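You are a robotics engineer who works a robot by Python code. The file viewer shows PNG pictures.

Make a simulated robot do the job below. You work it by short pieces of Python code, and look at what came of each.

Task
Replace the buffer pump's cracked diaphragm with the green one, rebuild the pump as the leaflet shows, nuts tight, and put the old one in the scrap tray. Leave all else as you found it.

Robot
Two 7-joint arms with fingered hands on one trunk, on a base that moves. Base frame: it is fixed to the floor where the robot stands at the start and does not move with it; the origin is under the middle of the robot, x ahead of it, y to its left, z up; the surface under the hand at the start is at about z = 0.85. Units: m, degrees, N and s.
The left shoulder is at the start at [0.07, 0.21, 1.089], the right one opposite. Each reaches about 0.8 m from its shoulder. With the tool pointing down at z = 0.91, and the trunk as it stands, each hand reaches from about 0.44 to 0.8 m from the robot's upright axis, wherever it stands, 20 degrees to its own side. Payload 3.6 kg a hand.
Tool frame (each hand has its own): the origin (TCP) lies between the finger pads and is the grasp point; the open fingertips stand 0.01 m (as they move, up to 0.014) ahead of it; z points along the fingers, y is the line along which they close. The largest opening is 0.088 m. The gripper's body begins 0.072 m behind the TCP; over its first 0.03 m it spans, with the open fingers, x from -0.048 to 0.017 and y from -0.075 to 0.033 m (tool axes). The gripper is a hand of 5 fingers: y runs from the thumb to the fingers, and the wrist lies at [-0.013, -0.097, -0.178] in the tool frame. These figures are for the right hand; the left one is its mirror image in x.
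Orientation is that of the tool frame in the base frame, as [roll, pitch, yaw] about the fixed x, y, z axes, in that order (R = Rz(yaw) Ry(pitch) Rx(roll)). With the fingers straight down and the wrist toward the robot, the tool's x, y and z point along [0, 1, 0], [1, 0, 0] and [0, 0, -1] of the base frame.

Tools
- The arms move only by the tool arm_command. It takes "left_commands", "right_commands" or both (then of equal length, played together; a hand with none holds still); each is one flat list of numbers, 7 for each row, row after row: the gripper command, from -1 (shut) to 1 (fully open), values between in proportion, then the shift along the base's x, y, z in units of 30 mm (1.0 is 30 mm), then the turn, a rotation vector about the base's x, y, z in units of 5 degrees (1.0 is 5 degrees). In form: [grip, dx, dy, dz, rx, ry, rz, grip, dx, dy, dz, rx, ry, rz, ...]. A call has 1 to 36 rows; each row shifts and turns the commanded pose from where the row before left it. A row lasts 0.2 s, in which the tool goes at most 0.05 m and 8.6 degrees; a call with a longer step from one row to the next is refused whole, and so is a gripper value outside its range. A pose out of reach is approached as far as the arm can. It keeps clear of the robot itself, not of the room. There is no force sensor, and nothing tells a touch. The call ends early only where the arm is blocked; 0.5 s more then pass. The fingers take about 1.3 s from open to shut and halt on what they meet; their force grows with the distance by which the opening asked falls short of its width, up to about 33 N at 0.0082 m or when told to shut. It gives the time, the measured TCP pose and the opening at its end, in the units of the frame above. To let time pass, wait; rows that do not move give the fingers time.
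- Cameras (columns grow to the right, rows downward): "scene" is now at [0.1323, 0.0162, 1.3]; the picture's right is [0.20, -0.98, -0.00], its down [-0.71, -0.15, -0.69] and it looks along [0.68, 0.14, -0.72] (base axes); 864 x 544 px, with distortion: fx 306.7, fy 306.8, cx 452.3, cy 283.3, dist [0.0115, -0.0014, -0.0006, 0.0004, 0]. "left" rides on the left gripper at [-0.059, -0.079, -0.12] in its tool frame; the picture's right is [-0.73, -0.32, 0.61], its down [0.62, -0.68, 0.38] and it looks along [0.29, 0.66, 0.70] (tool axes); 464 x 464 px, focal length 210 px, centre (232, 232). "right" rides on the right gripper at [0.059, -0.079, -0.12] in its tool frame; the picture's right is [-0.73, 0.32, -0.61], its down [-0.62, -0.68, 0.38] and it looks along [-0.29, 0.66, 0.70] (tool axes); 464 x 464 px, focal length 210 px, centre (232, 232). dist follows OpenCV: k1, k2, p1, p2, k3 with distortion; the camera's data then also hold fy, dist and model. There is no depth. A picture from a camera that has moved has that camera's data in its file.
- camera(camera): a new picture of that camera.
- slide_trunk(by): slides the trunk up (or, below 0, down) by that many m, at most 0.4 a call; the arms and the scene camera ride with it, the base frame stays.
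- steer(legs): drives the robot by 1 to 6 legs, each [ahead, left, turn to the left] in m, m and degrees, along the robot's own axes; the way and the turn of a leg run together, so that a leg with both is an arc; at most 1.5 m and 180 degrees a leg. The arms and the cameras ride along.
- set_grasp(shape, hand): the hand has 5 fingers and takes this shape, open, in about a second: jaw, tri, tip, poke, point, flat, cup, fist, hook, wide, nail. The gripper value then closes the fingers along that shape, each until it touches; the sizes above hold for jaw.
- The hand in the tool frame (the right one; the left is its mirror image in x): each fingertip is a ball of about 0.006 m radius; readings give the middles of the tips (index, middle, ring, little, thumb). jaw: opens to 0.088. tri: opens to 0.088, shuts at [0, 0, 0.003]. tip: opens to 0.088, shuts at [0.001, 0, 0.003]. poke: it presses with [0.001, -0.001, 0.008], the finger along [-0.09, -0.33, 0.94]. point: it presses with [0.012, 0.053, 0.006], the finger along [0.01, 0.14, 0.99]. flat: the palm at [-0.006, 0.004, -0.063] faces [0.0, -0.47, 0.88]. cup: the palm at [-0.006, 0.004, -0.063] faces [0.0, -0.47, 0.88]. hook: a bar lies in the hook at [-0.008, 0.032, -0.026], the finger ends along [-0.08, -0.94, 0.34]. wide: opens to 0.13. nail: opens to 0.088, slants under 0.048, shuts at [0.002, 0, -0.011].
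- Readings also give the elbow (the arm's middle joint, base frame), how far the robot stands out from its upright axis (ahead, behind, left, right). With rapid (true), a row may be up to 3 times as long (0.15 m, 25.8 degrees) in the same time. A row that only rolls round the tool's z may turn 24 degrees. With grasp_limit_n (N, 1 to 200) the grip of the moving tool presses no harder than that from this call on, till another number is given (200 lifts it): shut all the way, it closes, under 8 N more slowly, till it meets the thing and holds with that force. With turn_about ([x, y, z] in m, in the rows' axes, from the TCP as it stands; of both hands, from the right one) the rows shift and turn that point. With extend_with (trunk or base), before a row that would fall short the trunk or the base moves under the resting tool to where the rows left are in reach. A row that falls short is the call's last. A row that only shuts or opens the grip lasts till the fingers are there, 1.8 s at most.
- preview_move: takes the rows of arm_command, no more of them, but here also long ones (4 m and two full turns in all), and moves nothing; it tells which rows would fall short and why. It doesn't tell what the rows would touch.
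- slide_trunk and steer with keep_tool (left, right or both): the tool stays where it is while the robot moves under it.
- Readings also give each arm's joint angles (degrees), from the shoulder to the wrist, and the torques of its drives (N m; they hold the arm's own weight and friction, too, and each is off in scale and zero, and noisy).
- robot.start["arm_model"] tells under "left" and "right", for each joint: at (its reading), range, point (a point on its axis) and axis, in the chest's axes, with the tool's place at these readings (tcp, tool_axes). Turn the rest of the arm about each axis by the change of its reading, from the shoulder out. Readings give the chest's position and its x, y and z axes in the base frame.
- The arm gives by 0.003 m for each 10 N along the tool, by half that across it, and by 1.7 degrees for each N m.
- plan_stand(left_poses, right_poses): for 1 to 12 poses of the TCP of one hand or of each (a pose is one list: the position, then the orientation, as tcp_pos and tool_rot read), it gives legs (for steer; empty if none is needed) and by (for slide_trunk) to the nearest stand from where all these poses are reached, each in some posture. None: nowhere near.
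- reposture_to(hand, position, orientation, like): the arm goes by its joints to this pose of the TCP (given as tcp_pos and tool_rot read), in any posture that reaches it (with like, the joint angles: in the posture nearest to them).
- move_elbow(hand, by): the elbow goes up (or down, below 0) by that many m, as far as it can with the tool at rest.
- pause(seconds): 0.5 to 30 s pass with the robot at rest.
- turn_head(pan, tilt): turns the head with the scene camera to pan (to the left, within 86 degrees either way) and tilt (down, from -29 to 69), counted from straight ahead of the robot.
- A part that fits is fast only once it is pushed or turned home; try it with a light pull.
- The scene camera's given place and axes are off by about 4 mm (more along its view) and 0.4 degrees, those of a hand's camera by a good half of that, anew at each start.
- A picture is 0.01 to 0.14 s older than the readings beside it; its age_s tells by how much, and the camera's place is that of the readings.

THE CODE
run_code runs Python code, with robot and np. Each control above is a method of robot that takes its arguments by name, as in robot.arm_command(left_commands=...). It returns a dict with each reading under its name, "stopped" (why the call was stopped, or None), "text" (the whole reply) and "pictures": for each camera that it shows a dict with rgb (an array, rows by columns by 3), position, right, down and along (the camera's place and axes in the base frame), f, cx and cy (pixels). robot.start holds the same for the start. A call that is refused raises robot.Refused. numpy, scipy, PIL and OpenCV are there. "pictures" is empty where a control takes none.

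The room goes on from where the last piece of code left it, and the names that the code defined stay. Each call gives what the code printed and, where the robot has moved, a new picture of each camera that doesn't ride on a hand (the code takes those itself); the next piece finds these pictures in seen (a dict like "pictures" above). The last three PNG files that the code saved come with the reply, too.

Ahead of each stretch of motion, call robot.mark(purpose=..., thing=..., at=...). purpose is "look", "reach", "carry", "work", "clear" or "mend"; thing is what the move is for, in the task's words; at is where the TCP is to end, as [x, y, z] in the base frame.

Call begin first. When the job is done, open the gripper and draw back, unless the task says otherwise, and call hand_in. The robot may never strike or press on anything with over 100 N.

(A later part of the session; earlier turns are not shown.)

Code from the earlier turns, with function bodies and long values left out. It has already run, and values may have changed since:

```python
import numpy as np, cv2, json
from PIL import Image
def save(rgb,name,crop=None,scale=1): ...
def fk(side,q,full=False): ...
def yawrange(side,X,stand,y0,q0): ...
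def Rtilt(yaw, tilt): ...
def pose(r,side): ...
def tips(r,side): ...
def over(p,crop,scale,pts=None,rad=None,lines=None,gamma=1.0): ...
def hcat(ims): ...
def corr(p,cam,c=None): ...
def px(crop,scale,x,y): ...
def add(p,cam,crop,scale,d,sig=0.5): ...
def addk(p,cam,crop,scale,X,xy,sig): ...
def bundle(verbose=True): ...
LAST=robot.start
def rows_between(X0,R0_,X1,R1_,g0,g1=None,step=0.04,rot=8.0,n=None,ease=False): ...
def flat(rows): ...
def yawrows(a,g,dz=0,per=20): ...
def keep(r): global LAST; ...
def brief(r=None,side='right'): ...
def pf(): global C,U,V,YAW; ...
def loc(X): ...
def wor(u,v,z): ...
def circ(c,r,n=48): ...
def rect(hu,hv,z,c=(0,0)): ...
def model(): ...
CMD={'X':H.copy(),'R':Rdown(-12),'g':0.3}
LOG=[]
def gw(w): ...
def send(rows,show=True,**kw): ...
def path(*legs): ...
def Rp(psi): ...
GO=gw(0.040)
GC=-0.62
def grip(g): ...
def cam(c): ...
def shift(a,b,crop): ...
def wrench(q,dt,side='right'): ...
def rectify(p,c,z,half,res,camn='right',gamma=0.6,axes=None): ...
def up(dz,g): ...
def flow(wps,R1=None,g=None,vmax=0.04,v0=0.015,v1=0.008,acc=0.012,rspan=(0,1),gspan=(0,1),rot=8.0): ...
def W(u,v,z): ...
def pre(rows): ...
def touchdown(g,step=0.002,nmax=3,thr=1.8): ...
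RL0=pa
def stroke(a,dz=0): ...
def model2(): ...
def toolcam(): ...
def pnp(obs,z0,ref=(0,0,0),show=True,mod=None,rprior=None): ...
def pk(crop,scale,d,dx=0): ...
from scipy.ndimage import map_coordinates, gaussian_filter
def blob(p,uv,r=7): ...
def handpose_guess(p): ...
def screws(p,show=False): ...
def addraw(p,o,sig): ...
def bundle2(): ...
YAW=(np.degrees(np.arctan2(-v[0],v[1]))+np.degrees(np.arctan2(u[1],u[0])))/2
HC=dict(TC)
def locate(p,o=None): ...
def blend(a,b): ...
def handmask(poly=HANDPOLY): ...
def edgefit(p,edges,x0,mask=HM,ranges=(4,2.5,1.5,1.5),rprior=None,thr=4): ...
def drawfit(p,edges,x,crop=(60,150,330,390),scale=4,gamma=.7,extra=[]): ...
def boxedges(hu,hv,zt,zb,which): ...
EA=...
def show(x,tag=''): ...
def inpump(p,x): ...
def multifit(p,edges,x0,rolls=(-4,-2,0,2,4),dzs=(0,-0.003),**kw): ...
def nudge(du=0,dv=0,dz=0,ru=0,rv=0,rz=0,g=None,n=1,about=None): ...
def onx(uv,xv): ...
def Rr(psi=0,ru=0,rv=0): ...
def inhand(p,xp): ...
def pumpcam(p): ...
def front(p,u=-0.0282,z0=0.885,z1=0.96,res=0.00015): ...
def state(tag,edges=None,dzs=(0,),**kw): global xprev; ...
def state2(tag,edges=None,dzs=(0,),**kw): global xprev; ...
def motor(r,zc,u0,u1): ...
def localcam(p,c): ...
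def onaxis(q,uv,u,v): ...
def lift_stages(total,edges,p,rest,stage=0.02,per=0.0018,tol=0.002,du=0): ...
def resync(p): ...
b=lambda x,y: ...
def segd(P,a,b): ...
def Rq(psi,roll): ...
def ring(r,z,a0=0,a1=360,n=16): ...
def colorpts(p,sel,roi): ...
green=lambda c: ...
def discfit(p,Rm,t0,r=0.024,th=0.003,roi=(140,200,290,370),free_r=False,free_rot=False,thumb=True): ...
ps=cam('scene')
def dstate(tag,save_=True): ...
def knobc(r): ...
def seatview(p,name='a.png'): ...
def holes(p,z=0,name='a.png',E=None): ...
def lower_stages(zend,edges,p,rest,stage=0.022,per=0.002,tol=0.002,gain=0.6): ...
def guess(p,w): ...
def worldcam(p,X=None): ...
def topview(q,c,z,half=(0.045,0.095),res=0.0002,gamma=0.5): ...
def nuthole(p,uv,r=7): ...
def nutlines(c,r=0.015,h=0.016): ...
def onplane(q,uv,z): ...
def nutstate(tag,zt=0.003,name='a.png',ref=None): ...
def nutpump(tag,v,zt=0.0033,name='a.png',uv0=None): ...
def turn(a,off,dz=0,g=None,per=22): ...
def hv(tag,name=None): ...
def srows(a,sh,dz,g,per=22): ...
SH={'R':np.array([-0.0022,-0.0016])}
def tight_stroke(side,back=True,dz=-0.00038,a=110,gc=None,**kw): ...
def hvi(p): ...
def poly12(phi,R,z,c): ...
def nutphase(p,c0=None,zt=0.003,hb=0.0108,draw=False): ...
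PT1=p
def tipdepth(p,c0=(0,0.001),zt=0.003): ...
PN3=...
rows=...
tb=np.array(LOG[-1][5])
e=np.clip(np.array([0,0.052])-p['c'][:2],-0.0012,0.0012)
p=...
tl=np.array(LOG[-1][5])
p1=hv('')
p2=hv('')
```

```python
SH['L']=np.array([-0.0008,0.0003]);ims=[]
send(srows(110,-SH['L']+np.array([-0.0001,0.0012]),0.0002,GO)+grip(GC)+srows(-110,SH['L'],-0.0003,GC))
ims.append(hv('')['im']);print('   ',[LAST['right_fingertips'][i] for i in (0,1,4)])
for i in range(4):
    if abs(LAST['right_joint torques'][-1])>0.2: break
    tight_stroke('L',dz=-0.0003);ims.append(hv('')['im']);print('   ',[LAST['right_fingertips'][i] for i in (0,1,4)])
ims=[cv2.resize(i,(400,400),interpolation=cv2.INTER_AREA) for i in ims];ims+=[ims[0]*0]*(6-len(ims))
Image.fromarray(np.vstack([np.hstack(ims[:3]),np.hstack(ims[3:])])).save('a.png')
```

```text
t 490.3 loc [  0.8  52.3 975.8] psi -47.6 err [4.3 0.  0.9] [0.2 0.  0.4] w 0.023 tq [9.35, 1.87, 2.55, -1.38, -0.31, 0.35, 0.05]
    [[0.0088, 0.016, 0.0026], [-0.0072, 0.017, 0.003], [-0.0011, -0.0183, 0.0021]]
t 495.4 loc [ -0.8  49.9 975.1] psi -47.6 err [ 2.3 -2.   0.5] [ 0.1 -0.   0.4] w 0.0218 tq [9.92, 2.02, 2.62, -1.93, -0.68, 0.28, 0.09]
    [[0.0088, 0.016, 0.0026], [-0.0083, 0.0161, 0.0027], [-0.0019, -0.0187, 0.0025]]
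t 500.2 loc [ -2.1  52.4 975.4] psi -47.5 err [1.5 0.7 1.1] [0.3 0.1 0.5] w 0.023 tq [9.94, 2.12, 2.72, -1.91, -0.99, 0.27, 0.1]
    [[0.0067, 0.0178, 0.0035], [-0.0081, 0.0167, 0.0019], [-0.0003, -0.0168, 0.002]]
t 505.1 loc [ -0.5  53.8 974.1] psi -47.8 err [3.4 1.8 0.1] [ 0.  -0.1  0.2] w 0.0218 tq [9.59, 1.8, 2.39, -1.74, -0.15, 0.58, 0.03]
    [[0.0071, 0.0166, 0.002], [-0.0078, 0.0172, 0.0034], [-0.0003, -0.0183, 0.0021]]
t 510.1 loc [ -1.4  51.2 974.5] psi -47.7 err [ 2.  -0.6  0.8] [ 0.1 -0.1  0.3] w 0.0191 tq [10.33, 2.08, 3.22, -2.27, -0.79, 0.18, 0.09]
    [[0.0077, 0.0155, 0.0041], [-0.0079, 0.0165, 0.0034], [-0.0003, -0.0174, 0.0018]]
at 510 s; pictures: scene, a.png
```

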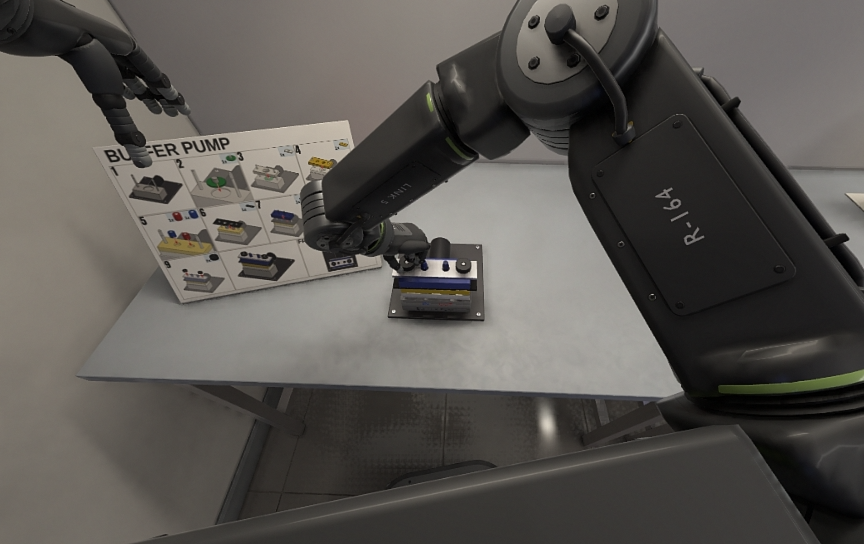

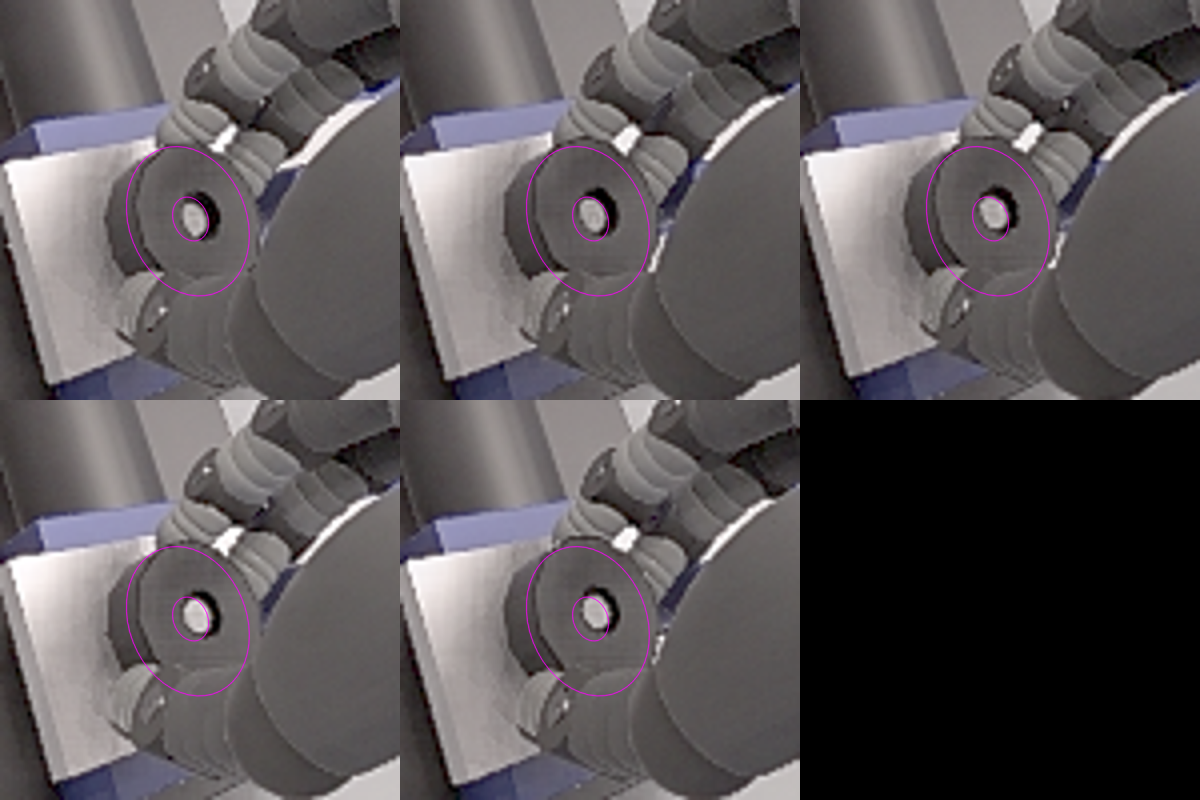

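```python
ims=[]
for i in range(5):
    tight_stroke('L',dz=-0.0002);p=hv('');ims.append(p['im']);f=LAST['right_fingertips'];print('   ',[f[i] for i in (0,1,4)])
    if abs(LAST['right_joint torques'][-1])>0.2 or f[4][0]<-0.004: break
try: tipdepth(p,(0.002,-0.001))
except Exception as ex: print(ex)
ims=[cv2.resize(i,(400,400),interpolation=cv2.INTER_AREA) for i in ims];ims+=[ims[0]*0]*(6-len(ims))
Image.fromarray(np.vstack([np.hstack(ims[:3]),np.hstack(ims[3:])])).save('a.png')
```

```text
t 515.2 loc [  0.2  52.2 972. ] psi -47.8 err [ 3.7  0.1 -1.5] [-0.1 -0.   0.2] w 0.0212 tq [9.97, 1.77, 3.26, -2.28, -0.79, 0.25, 0.09]
    [[0.0072, 0.0164, 0.0045], [-0.0062, 0.0165, 0.0036], [-0.0015, -0.0181, 0.0017]]
t 519.8 loc [  1.2  52.3 972.1] psi -47.6 err [ 4.7  0.  -1.2] [0.  0.1 0.4] w 0.0236 tq [10.19, 2.3, 2.43, -1.95, -0.47, 0.85, 0.04]
    [[0.0082, 0.0163, 0.0032], [-0.0076, 0.0167, 0.0032], [0.0006, -0.0183, 0.0018]]
t 524.7 loc [ -1.  52. 974.] psi -47.7 err [2.5 0.1 0.9] [0.  0.1 0.3] w 0.0234 tq [10.38, 2.07, 3.03, -2.05, -0.95, 0.4, 0.09]
    [[0.0071, 0.017, 0.0026], [-0.0079, 0.0162, 0.0038], [-0.0021, -0.0169, 0.002]]
t 529.8 loc [ -0.2  52.5 972.8] psi -47.7 err [ 3.4  0.4 -0.1] [-0.   0.2  0.3] w 0.0181 tq [11.55, 2.16, 3.11, -3.03, -1.39, 0.38, 0.15]
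    [[0.0065, 0.0135, 0.004], [-0.008, 0.0127, 0.003], [-0.0014, -0.014, 0.0025]]
t 535.0 loc [ -0.8  52.1 974. ] psi -47.7 err [2.7 0.2 1.3] [ 0.3 -0.3  0.3] w 0.0222 tq [10.32, 2.13, 2.85, -2.25, -0.85, 0.36, 0.14]
    [[0.0077, 0.0156, 0.003], [-0.0074, 0.0162, 0.0032], [-0.0038, -0.0176, 0.0017]]
outer [ 1.36 -1.32 14.63] hole [ 1.3  -1.26  4.66] tip [ 1.36 -1.31  3.28] height vs outer -0.01 vs hole 0.09
at 535 s; pictures: scene, a.png
```

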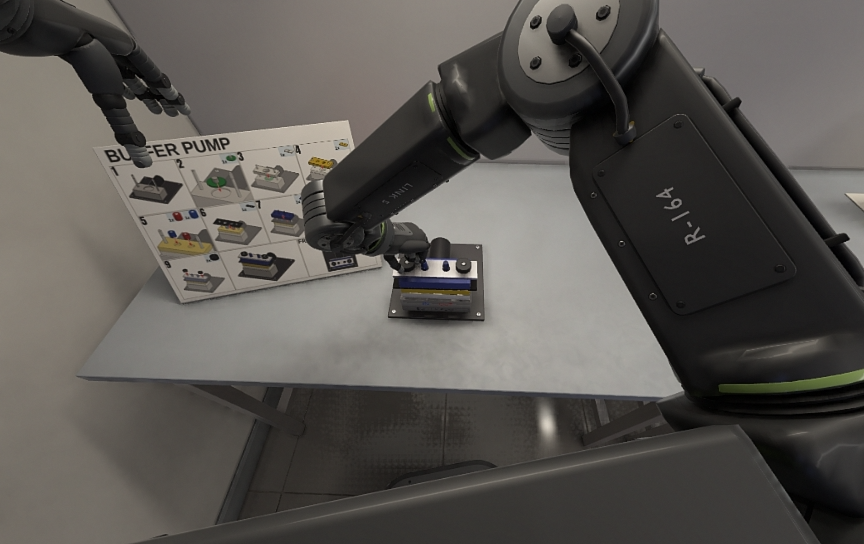

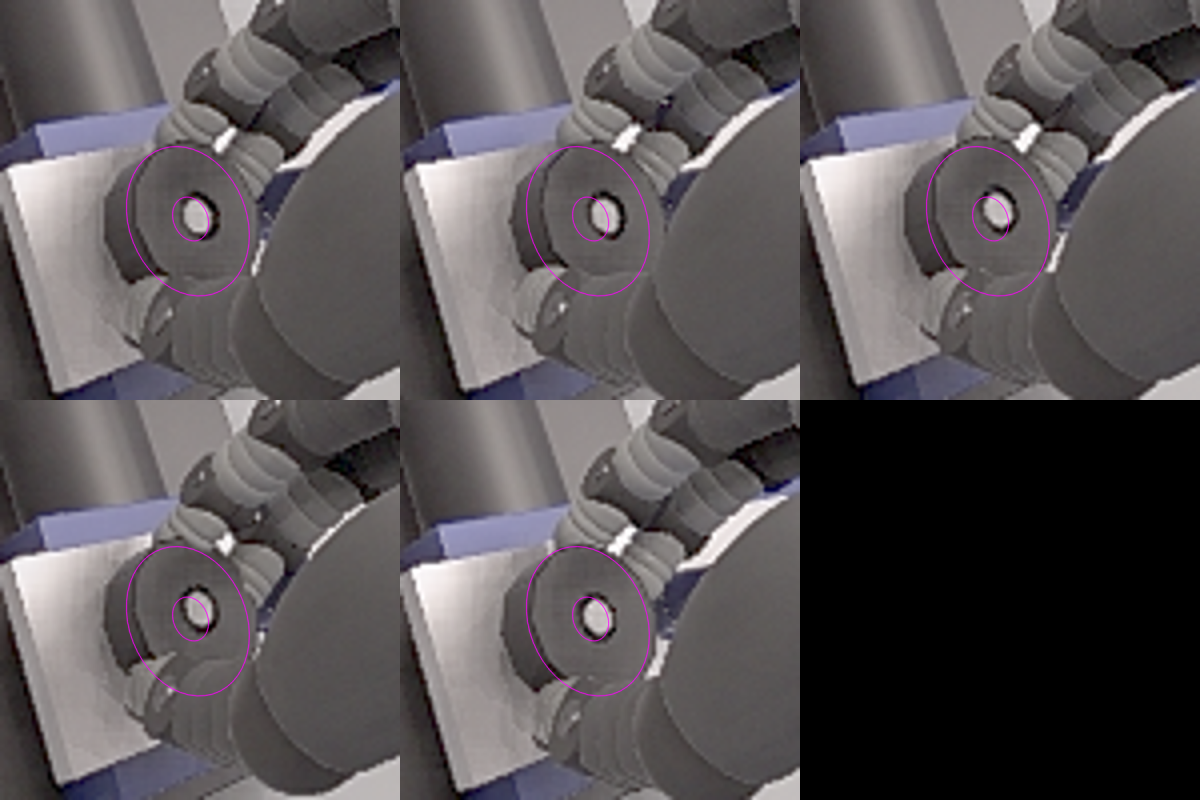

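```python
send(grip(GO));p=cam('right');nutphase(p);tipdepth(p,(0.001,-0.001));PT3=p
RL0c=dict(RL0);nutphase(RL0c);tipdepth(RL0,(0.001,-0.001))
send(srows(80,-SH['L']*80/110+np.array([0,0.0006]),0.0006,GO,per=21)+grip(GC))
tb=np.array(LOG[-1][5]);ims=[]
p=cam('right');nutphase(p);print('   ',[LAST['right_fingertips'][i] for i in (0,1,4)])
for i in range(4):
    send(srows(-20,SH['L']*20/110,0,GC,per=10))
    p=cam('right');nutphase(p);ims.append(p['im']);f=LAST['right_fingertips'];print('   ',[f[i] for i in (0,1,4)])
    if f[4][0]<-0.0062: break
ims+=[ims[0]*0]*(4-len(ims))
Image.fromarray(np.vstack([np.hstack(ims[:2]),np.hstack(ims[2:])])).resize((1000,1000),Image.LANCZOS).save('a.png')
```

```text
t 537.5 loc [ -0.8  51.9 973.9] psi -47.9 err [2.7 0.  1.2] [ 0.1 -0.4  0.1] w 0.0391 tq [9.03, 2.39, 2.74, -1.0, -0.45, 0.27, 0.06]
   phase hand 5.5 pump 17.6  psi -47.9 contrast 89.4 n 121 centre [ 1.5 -1. ]
outer [ 1.42 -1.25 14.63] hole [ 1.34 -1.13  4.66] tip [ 1.38 -1.16  3.28] height vs outer -0.10 vs hole 0.05
   phase hand 18.0 pump 0.7  psi -47.3 contrast 82.7 n 117 centre [1.5 0.5]
outer [ 1.69  0.13 14.55] hole [1.65 0.16 4.63] tip [1.61 0.19 3.2 ] height vs outer -0.12 vs hole -0.06
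t 540.2 loc [ -0.5  51.7 974.3] psi 32.1 err [ 2.3 -0.5  1. ] [ 0.2 -0.   0.1] w 0.0245 tq [9.62, 0.21, 3.98, -0.83, -0.5, 0.08, 0.04]
   phase hand 15.0 pump 17.1  psi 32.1 contrast 64.9 n 89 centre [ 1.5 -0.5]
    [[0.0074, 0.0173, 0.0022], [-0.008, 0.0157, 0.003], [-0.0018, -0.0182, 0.0018]]
t 541.3 loc [ -0.2  52.6 974.3] psi 12.5 err [2.9 0.2 1. ] [0.4 0.2 0.5] w 0.0218 tq [8.77, 1.23, 3.02, -1.15, -0.15, 0.74, 0.03]
   phase hand 29.5 pump 12.0  psi 12.5 contrast 62.8 n 88 centre [ 1.  -1.5]
    [[0.0081, 0.0151, 0.0029], [-0.0072, 0.0166, 0.0033], [-0.0023, -0.0195, 0.0022]]
t 542.3 loc [ -0.3  52.5 974.2] psi -7.5 err [2.9 0.1 0.9] [ 0.1 -0.1  0.5] w 0.0216 tq [8.37, 2.01, 2.69, -0.41, 0.36, 0.66, 0.06]
   phase hand 29.5 pump 22.0  psi -7.5 contrast 55.7 n 87 centre [ 1.  -1.5]
    [[0.0081, 0.0151, 0.0029], [-0.0072, 0.0166, 0.0033], [-0.0031, -0.0178, 0.0019]]
t 543.4 loc [ -0.1  52.9 974.4] psi -27.3 err [3.4 0.3 1.1] [ 0.2 -0.1  0.7] w 0.0213 tq [8.44, 1.46, 2.43, -0.91, 0.66, 0.85, 0.05]
   phase hand 6.0 pump 8.7  psi -27.3 contrast 9.7 n 21 centre [5.  4.5]
    [[0.0081, 0.0151, 0.0029], [-0.0072, 0.0166, 0.0033], [-0.0006, -0.0183, 0.0015]]
t 544.5 loc [  0.5  52.6 973. ] psi -47.8 err [ 4.  -0.1 -0.3] [ 0.1 -0.4  0.2] w 0.0211 tq [9.37, 2.03, 2.16, -1.3, 0.62, 0.99, 0.07]
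   phase hand 7.0 pump 19.2  psi -47.8 contrast 45.9 n 58 centre [ 1.  -2.5]
    [[0.0081, 0.0151, 0.0029], [-0.0072, 0.0166, 0.0033], [-0.0006, -0.0183, 0.0015]]
at 544 s; pictures: scene, a.png
```

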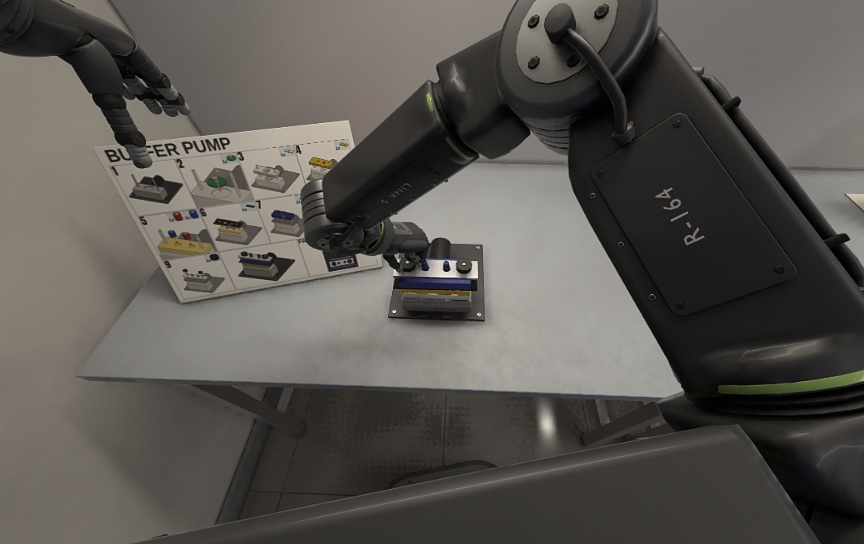

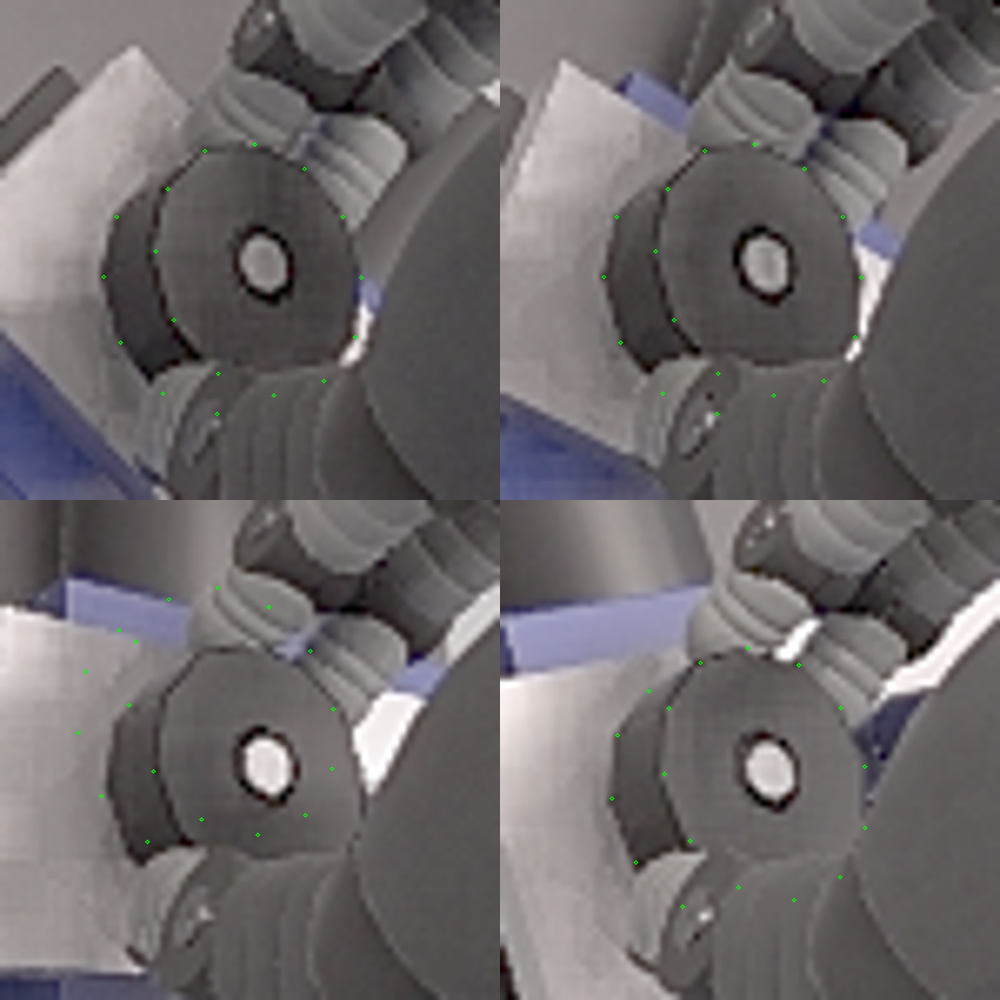

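```python
def mz(r,t0):
    q=r['right_joint angles'];x,R_,pts,axs=fk('right',q,True);dt=-(np.array(r['right_joint torques'])-np.array(t0))[4:]
    Mw=np.linalg.solve(axs[4:],dt);rr=x-pts[5];return (Mw@rr)/rr[2]
def firm(side,a=80,n=4,bias=(0,0),dz=0,gc=None,**kw):
    gc=GC if gc is None else gc
    send(grip(GO));t0=np.array(LOG[-1][5]);p=cam('right');nutphase(p,c0=None);
    try: tipdepth(p,(0.001,-0.001))
    except Exception: pass
    send(srows(a,-SH[side]*a/110+np.array(bias),dz,GO,per=21)+grip(gc),**kw);ims=[]
    p=cam('right');nutphase(p,c0=np.array([0.0012,-0.001,0.003]));print('   ',[LAST['right_fingertips'][i] for i in (0,1,4)])
    for i in range(n):
        send(srows(-a/n,SH[side]*a/n/110,0,gc,per=10))
        p=cam('right')
        nutphase(p,c0=np.array([0.001,-0.0015,0.003]));ims.append(p['im']);f=LAST['right_fingertips'];print('   ',[f[i] for i in (0,1,4)],'Mz %.2f'%mz(LAST,t0))
        if f[4][0]<-0.0062: break
    ims+=[ims[0]*0]*(4-len(ims))
    Image.fromarray(np.vstack([np.hstack(ims[:2]),np.hstack(ims[2:])])).resize((1000,1000),Image.LANCZOS).save('a.png')
firm('L',bias=(0.0002,0.0005))
```

```text
t 546.1 loc [  0.5  52.9 974.2] psi -47.7 err [4.1 0.2 0.9] [-0.1 -0.2  0.3] w 0.0398 tq [8.99, 2.13, 2.91, -1.66, -0.34, 0.34, -0.01]
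   phase hand 9.5 pump 21.8  psi -47.7 contrast 91.1 n 120 centre [ 1. -1.]
outer [ 0.93 -1.04 14.49] hole [ 0.95 -1.09  4.56] tip [ 0.97 -1.1   3.15] height vs outer 0.07 vs hole 0.02
t 548.7 loc [  0.7  51.7 973.8] psi 32.2 err [ 3.2 -1.2  0.5] [-0.  -0.2  0.2] w 0.0241 tq [9.57, 0.23, 4.54, -1.37, -0.84, 0.02, 0.02]
   phase hand 18.0 pump 20.2  psi 32.2 contrast 46.0 n 81 centre [ 1.2 -1. ]
    [[0.0072, 0.0168, 0.0026], [-0.0067, 0.0164, 0.0033], [0.0002, -0.0185, 0.0016]]
t 549.7 loc [  0.4  52.8 973.2] psi 12.8 err [ 3.3 -0.1 -0.1] [0.2 0.  0.8] w 0.0232 tq [8.93, 0.57, 3.38, -1.56, -0.59, 0.51, 0.08]
   phase hand 7.5 pump 20.3  psi 12.8 contrast 79.9 n 91 centre [ 1.  -1.5]
    [[0.0066, 0.0157, 0.0029], [-0.0077, 0.0166, 0.0022], [-0.0053, -0.0175, 0.0024]] Mz 0.08
t 550.9 loc [ -0.3  49.6 975. ] psi -7.2 err [ 2.  -3.2  1.7] [-0.1 -0.2  0.8] w 0.0224 tq [9.05, 0.69, 4.03, -1.86, -0.82, 0.23, 0.22]
   phase hand 12.0 pump 4.8  psi -7.2 contrast 73.8 n 94 centre [ 1.  -1.5]
    [[0.0081, 0.0168, 0.0032], [-0.0077, 0.0166, 0.0022], [-0.005, -0.0183, 0.0018]] Mz 0.16
t 551.8 loc [ -1.4  51.  973.9] psi -27.3 err [ 1.4 -1.7  0.6] [0.1 0.2 0.7] w 0.0233 tq [9.87, 1.51, 3.48, -2.24, -0.88, 0.36, 0.18]
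   phase hand 5.0 pump 7.7  psi -27.3 contrast 31.7 n 73 centre [ 1.  -1.5]
    [[0.0065, 0.0171, 0.0027], [-0.0081, 0.016, 0.0021], [0.0002, -0.0169, 0.0018]] Mz 0.11
t 552.8 loc [ -1.5  51.4 974. ] psi -47.4 err [ 1.5 -1.4  0.7] [-0.1 -0.1  0.6] w 0.023 tq [10.48, 2.38, 2.58, -2.54, -0.89, 0.54, 0.25]
   phase hand 18.5 pump 1.1  psi -47.4 contrast 27.8 n 81 centre [ 1.  -1.5]
    [[0.0065, 0.0171, 0.0027], [-0.0084, 0.0169, 0.0017], [-0.0038, -0.0171, 0.0016]] Mz 0.19
at 553 s; pictures: scene, a.png
```

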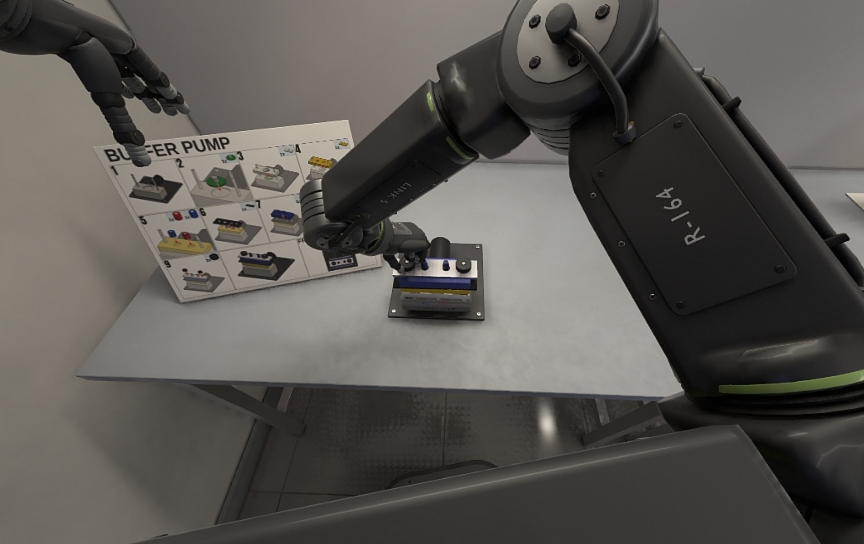

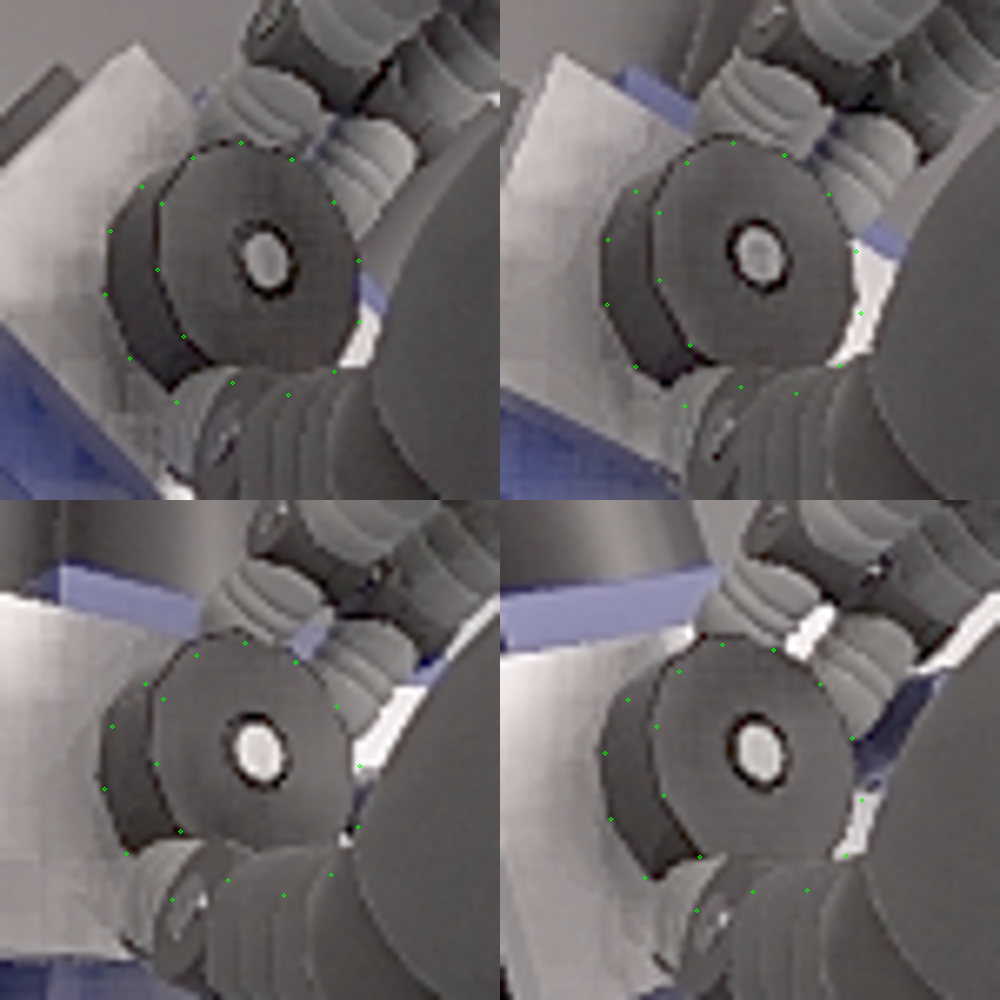

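```python
r_=dict(PT1['r']);r_['right_joint torques']=[7.34,0.88,1.75,0.95,2.23,1.08,0.07];print('right nut earlier Mz %.2f'%mz(r_,PT1['r']['right_joint torques']))
r_['right_joint torques']=[8.45,1.01,2.23,-0.28,-0.14,0.25,-0.01];print('breakaway ~ %.2f'%mz(r_,[9.3,1.35,2.79,-1.0,-0.27,0.36,0.03]))
def nutc(p):
    """middle of the stud tip in the hand frame"""
    g=gaussian_filter(p['rgb'].mean(2).astype(float),0.5);best=None
    for u in np.arange(222,238,0.5):
        for v in np.arange(260,277,0.5):
            a=np.radians(np.arange(0,360,30))
            s=map_coordinates(g,[v+1.8*np.sin(a),u+1.4*np.cos(a)],order=1).mean()-map_coordinates(g,[v+5.2*np.sin(a),u+4.1*np.cos(a)],order=1).mean()
            if best is None or s>best[0]: best=(s,u,v)
    return onplane(HC,best[1:],0.003)
def firm(side,a=80,n=4,bias=(0,0),dz=0,gc=None,first=True,**kw):
    gc=GC if gc is None else gc
    global TF
    if first:
        send(grip(GO));TF=np.array(LOG[-1][5]);p=cam('right');nutphase(p,c0=nutc(p))
    send(srows(a,-SH[side]*a/110+np.array(bias),dz,GO,per=23)+grip(gc)*2,**kw);ims=[]
    p=cam('right');nutphase(p,c0=nutc(p));ims.append(p['im']);print('   ',[LAST['right_fingertips'][i] for i in (0,1,4)],'Mz %.2f'%mz(LAST,TF))
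    for i in range(n):
        if abs(LAST['right_fingertips'][4][0])>0.007 or LAST['right_grip_width']<0.016: break
        send(srows(-a/n,SH[side]*a/n/110,0,gc,per=10))
        p=cam('right')
        nutphase(p,c0=nutc(p));ims.append(p['im']);f=LAST['right_fingertips'];print('   ',[f[i] for i in (0,1,4)],'Mz %.2f'%mz(LAST,TF))
    ims=ims[-4:];ims+=[ims[0]*0]*(4-len(ims))
    Image.fromarray(np.vstack([np.hstack(ims[:2]),np.hstack(ims[2:])])).resize((1000,1000),Image.LANCZOS).save('a.png')
firm('L',a=45,n=3,bias=(0.0006,0.0006),gc=-0.72,grasp_limit_n=24)
```

```text
right nut earlier Mz 0.53
breakaway ~ -0.02
t 554.5 loc [  1.1  53.1 973.8] psi -47.7 err [ 4.4 -0.3  0.5] [-0.2 -0.1  0.3] w 0.0386 tq [9.41, 1.76, 3.0, -1.44, -0.31, 0.35, 0.0]
   phase hand 25.5 pump 7.8  psi -47.7 contrast 89.5 n 125 centre [ 1.5 -1.2]
t 556.8 loc [ -0.9  53.7 973.2] psi -2.8 err [ 1.6  0.4 -0.1] [0.2 0.3 0.2] w 0.019 tq [9.67, 1.88, 2.85, -1.63, -0.76, 0.74, -0.01]
   phase hand 11.5 pump 8.7  psi -2.8 contrast 39.1 n 68 centre [ 2.3 -2.4]
    [[0.0082, 0.0148, 0.0034], [-0.007, 0.0172, 0.0031], [0.0011, -0.017, 0.002]] Mz -0.05
t 557.8 loc [  0.5  55.6 973.3] psi -17.2 err [3.4 2.  0. ] [0.2 0.1 0.8] w 0.0187 tq [9.16, 2.35, 2.09, -0.84, 0.26, 1.3, 0.03]
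   phase hand 25.0 pump 7.8  psi -17.2 contrast 49.1 n 70 centre [ 2.7 -4.8]
    [[0.0068, 0.0137, 0.0029], [-0.0069, 0.0183, 0.0023], [-0.004, -0.0168, 0.0022]] Mz 0.20
t 558.7 loc [  0.6  55.2 973.2] psi -32.0 err [ 3.5  1.5 -0.1] [ 0.2 -0.2  1. ] w 0.0184 tq [9.26, 2.86, 1.98, -1.19, 0.54, 1.5, 0.11]
   phase hand 4.5 pump 2.5  psi -32.0 contrast 39.0 n 77 centre [ 3.1 -4.1]
    [[0.0088, 0.0141, 0.0032], [-0.0098, 0.0171, 0.0033], [-0.0055, -0.016, 0.0025]] Mz 0.33
t 559.8 loc [  1.1  55.6 973.5] psi -47.0 err [4.2 1.8 0.2] [ 0.2 -0.1  1. ] w 0.0185 tq [9.72, 2.91, 1.75, -1.5, 0.55, 1.12, 0.2]
   phase hand 3.5 pump 16.5  psi -47.0 contrast 34.0 n 70 centre [ 3.1 -4.1]
    [[0.0082, 0.0153, 0.0034], [-0.0098, 0.0171, 0.0033], [-0.0041, -0.0155, 0.0022]] Mz 0.40
at 560 s; pictures: scene, a.png
```

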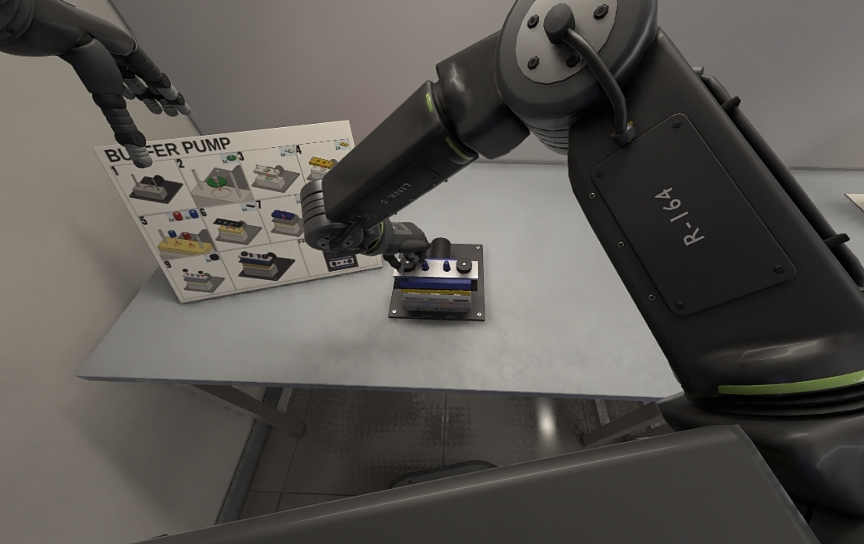

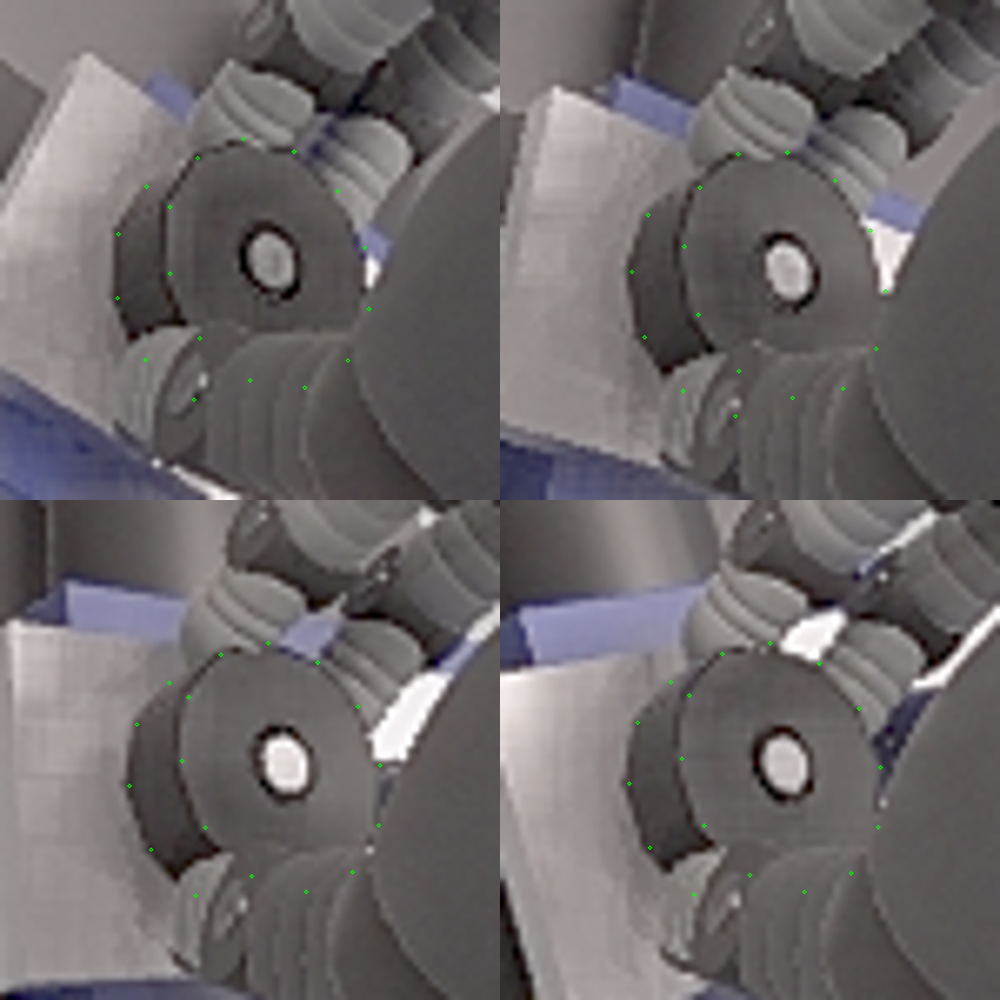

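```python
def tab(t0,t1,r,base):
    out=[]
    for l in LOG:
        if t0<l[0]<t1 and l[4]<0.03:
            r_=dict(r);r_['right_joint torques']=l[5];d=np.array(l[5])-base
            out.append((l[0],mz(r_,base),*d[4:]))
    return np.array(out)
bR=np.mean([l[5] for l in LOG if l[4]>0.035 and 394<l[0]<467 and l[5][4]>-0.4 and l[5][5]>0.2],0);print(bR)
A_=tab(392,458,PT1['r'],bR);print(np.round(A_,2))
bL=np.mean([l[5] for l in LOG if l[4]>0.035 and 486<l[0]<556],0);print(bL)
B_=tab(484,560,PT3['r'],bL);print(np.round(B_,2))
for k,ps_ in (('R3',-60),('R4',-40)):
    pp=dict(globals()[k]);pp['r']={'right_fingertips':PN3['r']['right_fingertips'],'right_tool_rot':[180,0,90+YAW+ps_]};nutphase(pp,c0=nutc(pp))
```

```text
[ 8.985   1.13    2.765  -0.99   -0.2725  0.3275  0.0175]
[[392.5   -0.1   -1.41  -0.43   0.14]
 [400.4   -0.09  -0.48   0.36   0.  ]
 [405.2    0.13   1.08   0.39  -0.07]
 [410.1    0.01   0.18   0.53  -0.02]
 [415.1    0.11   0.93   0.47  -0.06]
 [420.1   -0.02   0.31   0.12  -0.07]
 [424.9    0.1    0.11   0.56   0.07]
 [429.8    0.08   0.32   0.57   0.02]
 [434.8    0.01  -0.16   0.48   0.03]
 [439.9    0.06  -0.05   0.22   0.06]
 [445.2    0.26   1.4    0.44   0.  ]
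 [450.3   -0.16  -2.31  -0.72   0.24]
 [454.6   -0.08  -0.35   0.26  -0.02]
 [455.7    0.11   0.9    0.79  -0.05]
 [456.7    0.4    1.93   0.72   0.04]
 [457.6    0.52   2.5    0.75   0.05]]
[ 9.1775  2.0775  2.855  -1.3525 -0.3525  0.33    0.015 ]
[[484.6   -0.01  -0.58   0.05   0.08]
 [490.3    0.05   0.04   0.02   0.04]
 [495.4    0.02  -0.33  -0.05   0.08]
 [500.2   -0.02  -0.64  -0.06   0.08]
 [505.1    0.06   0.2    0.25   0.02]
 [510.1   -0.    -0.44  -0.15   0.08]
 [515.2    0.    -0.44  -0.08   0.08]
 [519.8    0.02  -0.12   0.52   0.02]
 [524.7   -0.02  -0.6    0.07   0.08]
 [529.8   -0.04  -1.04   0.05   0.14]
 [535.     0.05  -0.5    0.03   0.13]
 [540.2   -0.01  -0.15  -0.25   0.02]
 [541.3    0.07   0.2    0.41   0.02]
 [542.3    0.19   0.71   0.33   0.04]
 [543.4    0.24   1.01   0.52   0.04]
 [544.5    0.26   0.97   0.66   0.06]
 [548.7   -0.09  -0.49  -0.31   0.01]
 [549.7    0.03  -0.24   0.18   0.06]
 [550.9    0.14  -0.47  -0.1    0.2 ]
 [551.8    0.09  -0.53   0.03   0.16]
 [552.8    0.17  -0.54   0.21   0.24]
 [556.8   -0.09  -0.41   0.41  -0.02]
 [557.8    0.16   0.61   0.97   0.02]
 [558.7    0.3    0.89   1.17   0.1 ]
 [559.8    0.39   0.9    0.79   0.19]]
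   phase hand 1.0 pump 1.0  psi -60.0 contrast 52.0 n 80 centre [ 0.7 -0. ]
   phase hand 27.0 pump 17.0  psi -40.0 contrast 62.3 n 82 centre [0.5 0.9]
at 560 s; pictures: none, as the robot has not moved
```

```python
robot.mark(purpose="clear",thing="left nut",at=list(map(float,wor(-0.06,-0.2,1.08))))
send(grip(GO),grasp_limit_n=200)
p=cam('right');nutphase(p,c0=nutc(p));tipdepth(p,nutc(p)[:2]);PT4=p
rows=flow([CMD['X']+[0,0,0.02],wor(-0.008,0.03,1.02),wor(-0.02,-0.02,1.035)],R1=Rp(-5),g=gw(0.07),vmax=0.025,v0=0.006,v1=0.015,acc=0.006,rspan=(0.3,1),gspan=(0.4,1))
send(pre(rows))
p=cam('right');PF=p;print(list(screws(p)))
x,e,n=multifit(p,EA,inhand(p,[-0.0007,0.0007,0.9555,0.0,0.0,0]),rolls=(0,),dzs=(0,),ranges=(2.5,1.5,1.5));p['x']=x;p['w']=inpump(p,x);show(p['w'],'A %.2f %d'%(e,n))
save(p['rgb'],'a.png',crop=(40,170,280,400),scale=4)
```

```text
t 561.4 loc [  0.4  52.6 974.4] psi -47.9 err [ 2.9 -1.   1.1] [ 0.2 -0.1  0.1] w 0.0393 tq [9.22, 2.26, 2.84, -1.58, -0.32, 0.32, 0.01]
   phase hand 5.0 pump 17.1  psi -47.9 contrast 71.4 n 116 centre [ 2.  -2.5]
outer [ 1.77 -2.49 14.52] hole [ 1.73 -2.52  4.56] tip [ 1.76 -2.61  3.16] height vs outer 0.07 vs hole 0.08
t 563.7 loc [ -17.1  -19.8 1035.9] psi -4.7 err [ 2.9 -0.4  0.9] [0.2 0.  0.3] w 0.0681 tq [7.92, 0.65, 2.98, -1.18, -0.46, 0.25, -0.04]
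['FL', 'FR', 'BL', 'BR']
A 0.06 161 pos [ -0.2   0.4 954.3] rot [-0.13 -1.3   0.19]
at 564 s; pictures: scene, a.png
```

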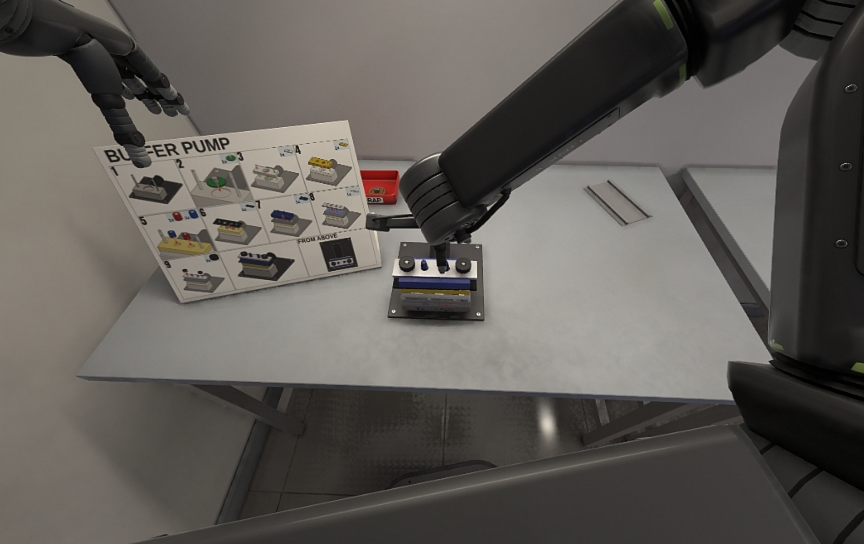

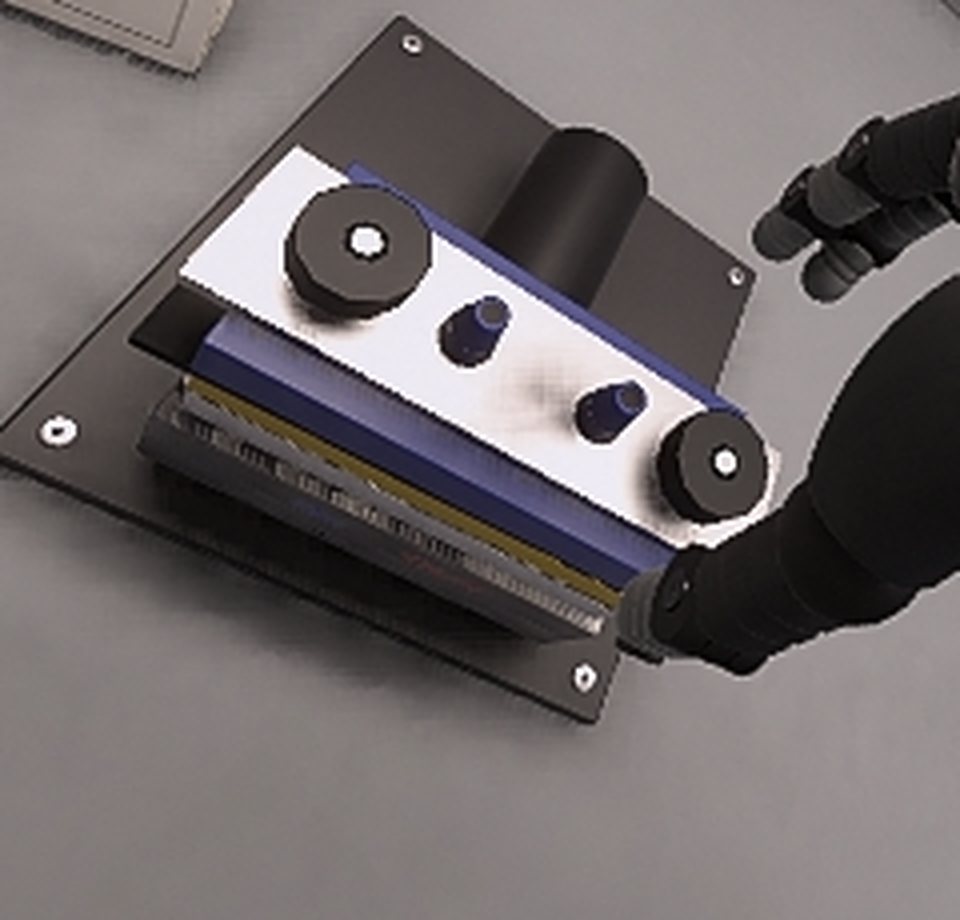

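```python
rows=flow([wor(-0.035,-0.10,1.06),wor(-0.04,-0.25,1.09)],R1=Rp(0),g=1.0,vmax=0.035,v0=0.012,v1=0.008,acc=0.008)
send(pre(rows))
ps=cam('scene');save(ps['rgb'],'a.png',crop=(80,110,520,340),scale=3)
save(robot.start['pictures']['scene']['rgb'],'b.png',scale=1.3)
p=cam('right');save(p['rgb'],'c.png',scale=2)
print(LAST['right_grip_width'],LAST['left_grip_width'],LAST['right_tcp_pos'],LAST['left_tcp_pos'])
```

```text
t 566.6 loc [ -36.7 -212.8 1086.7] psi -0.9 err [11.  35.7 -3.3] [ 0.1  0.3 -0.9] w 0.0843 tq [4.34, -5.71, 3.71, -1.03, -0.55, -0.05, 0.06]
time: 566.6
left_tcp_pos: [0.4829, 0.2812, 1.2432]
left_tool_rot: [-179.8, -0.1, 89.7]
left_grip_width: 0.0877
left_shape: jaw
left_fingertips: [[-0.0055, 0.0491, 0.002], [0.0092, 0.0495, 0.0032], [0.0232, 0.05, -0.0002], [0.0359, 0.0484, -0.0159], [-0.0007, -0.0505, 0.0003]]
left_joint angles: [-14.1, 134.7, 36.3, 113.3, 107.7, -59.5, 50.4]
left_joint torques: [10.48, 4.87, 6.32, -4.78, -0.33, 0.23, -0.01]
left_elbow: [0.1525, 0.4761, 1.4205]
right_tcp_pos: [0.3998, -0.1886, 1.0867]
right_tool_rot: [-179.7, 0.0, 77.0]
right_grip_width: 0.0843
right_shape: tri
right_fingertips: [[0.0068, 0.0481, 0.0035], [-0.0072, 0.0475, 0.0026], [-0.0206, -0.007, -0.0466], [-0.0302, -0.0062, -0.0521], [0.0003, -0.0493, 0.0013]]
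right_joint angles: [147.0, 69.1, -136.7, 143.9, -110.2, 75.7, -93.9]
right_joint torques: [4.34, -5.71, 3.71, -1.03, -0.55, -0.05, 0.06]
right_elbow: [0.1562, -0.4316, 1.3016]
right hand out of reach, approached as far as the arm can: row 8 (row 8: joint 4 at its end (1 is at the shoulder); short by 0.012 m and 0.0 degrees)
right joints allow a turn about the tool's z of: [50.0, -50.0]
trunk travel left (down, up): [-0.745, 0.195]
robot x, y, heading: [0.0008, 0.0605, -0.3]
stands out: [0.543, 0.267, 0.494, 0.56]
chest position: [0.0043, 0.0611, 1.207]
chest axes: [[1.0, -0.0061, -0.0019], [0.0061, 1.0, 0.0002], [0.0019, -0.0002, 1.0]]
head pan, tilt: [-9.9, 55.1]
Traceback (most recent call last):
  File "code160", line 3, in <module>
    send(pre(rows))
    ~~~~^^^^^^^^^^^
  File "code14", line 14, in send
    if r.get('stopped') or 'short' in r['text']: print(r['text']);raise RuntimeError('stopped')
                                                                  ^^^^^^^^^^^^^^^^^^^^^^^^^^^^^
RuntimeError: stopped
at 567 s; pictures: scene
```

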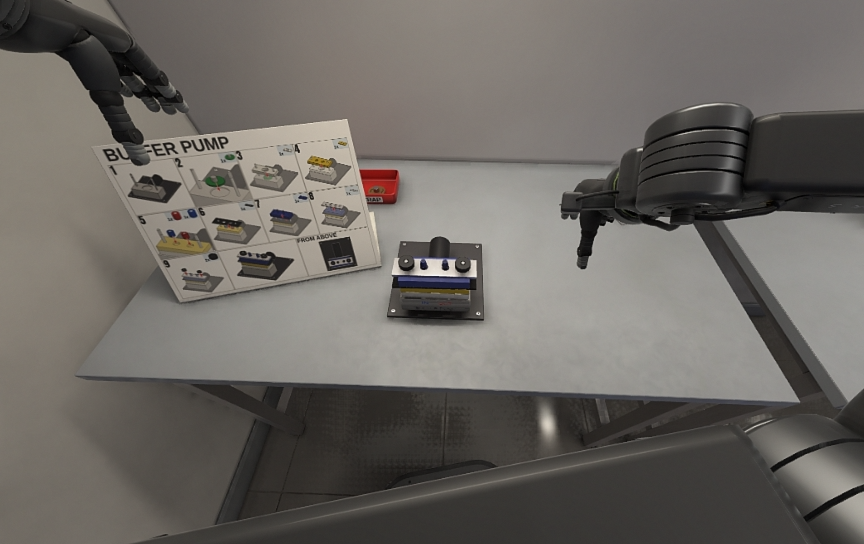

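```python
ps=cam('scene');save(ps['rgb'],'a.png',crop=(85,110,505,330),scale=3.2)
save(robot.start['pictures']['scene']['rgb'],'b.png',scale=1.3)
pl=cam('left');pr_=cam('right')
Image.fromarray(np.hstack([pl['rgb'],pr_['rgb']])).resize((1392,696),Image.LANCZOS).save('c.png')
```

```text
at 567 s; pictures: a.png, b.png, c.png
```

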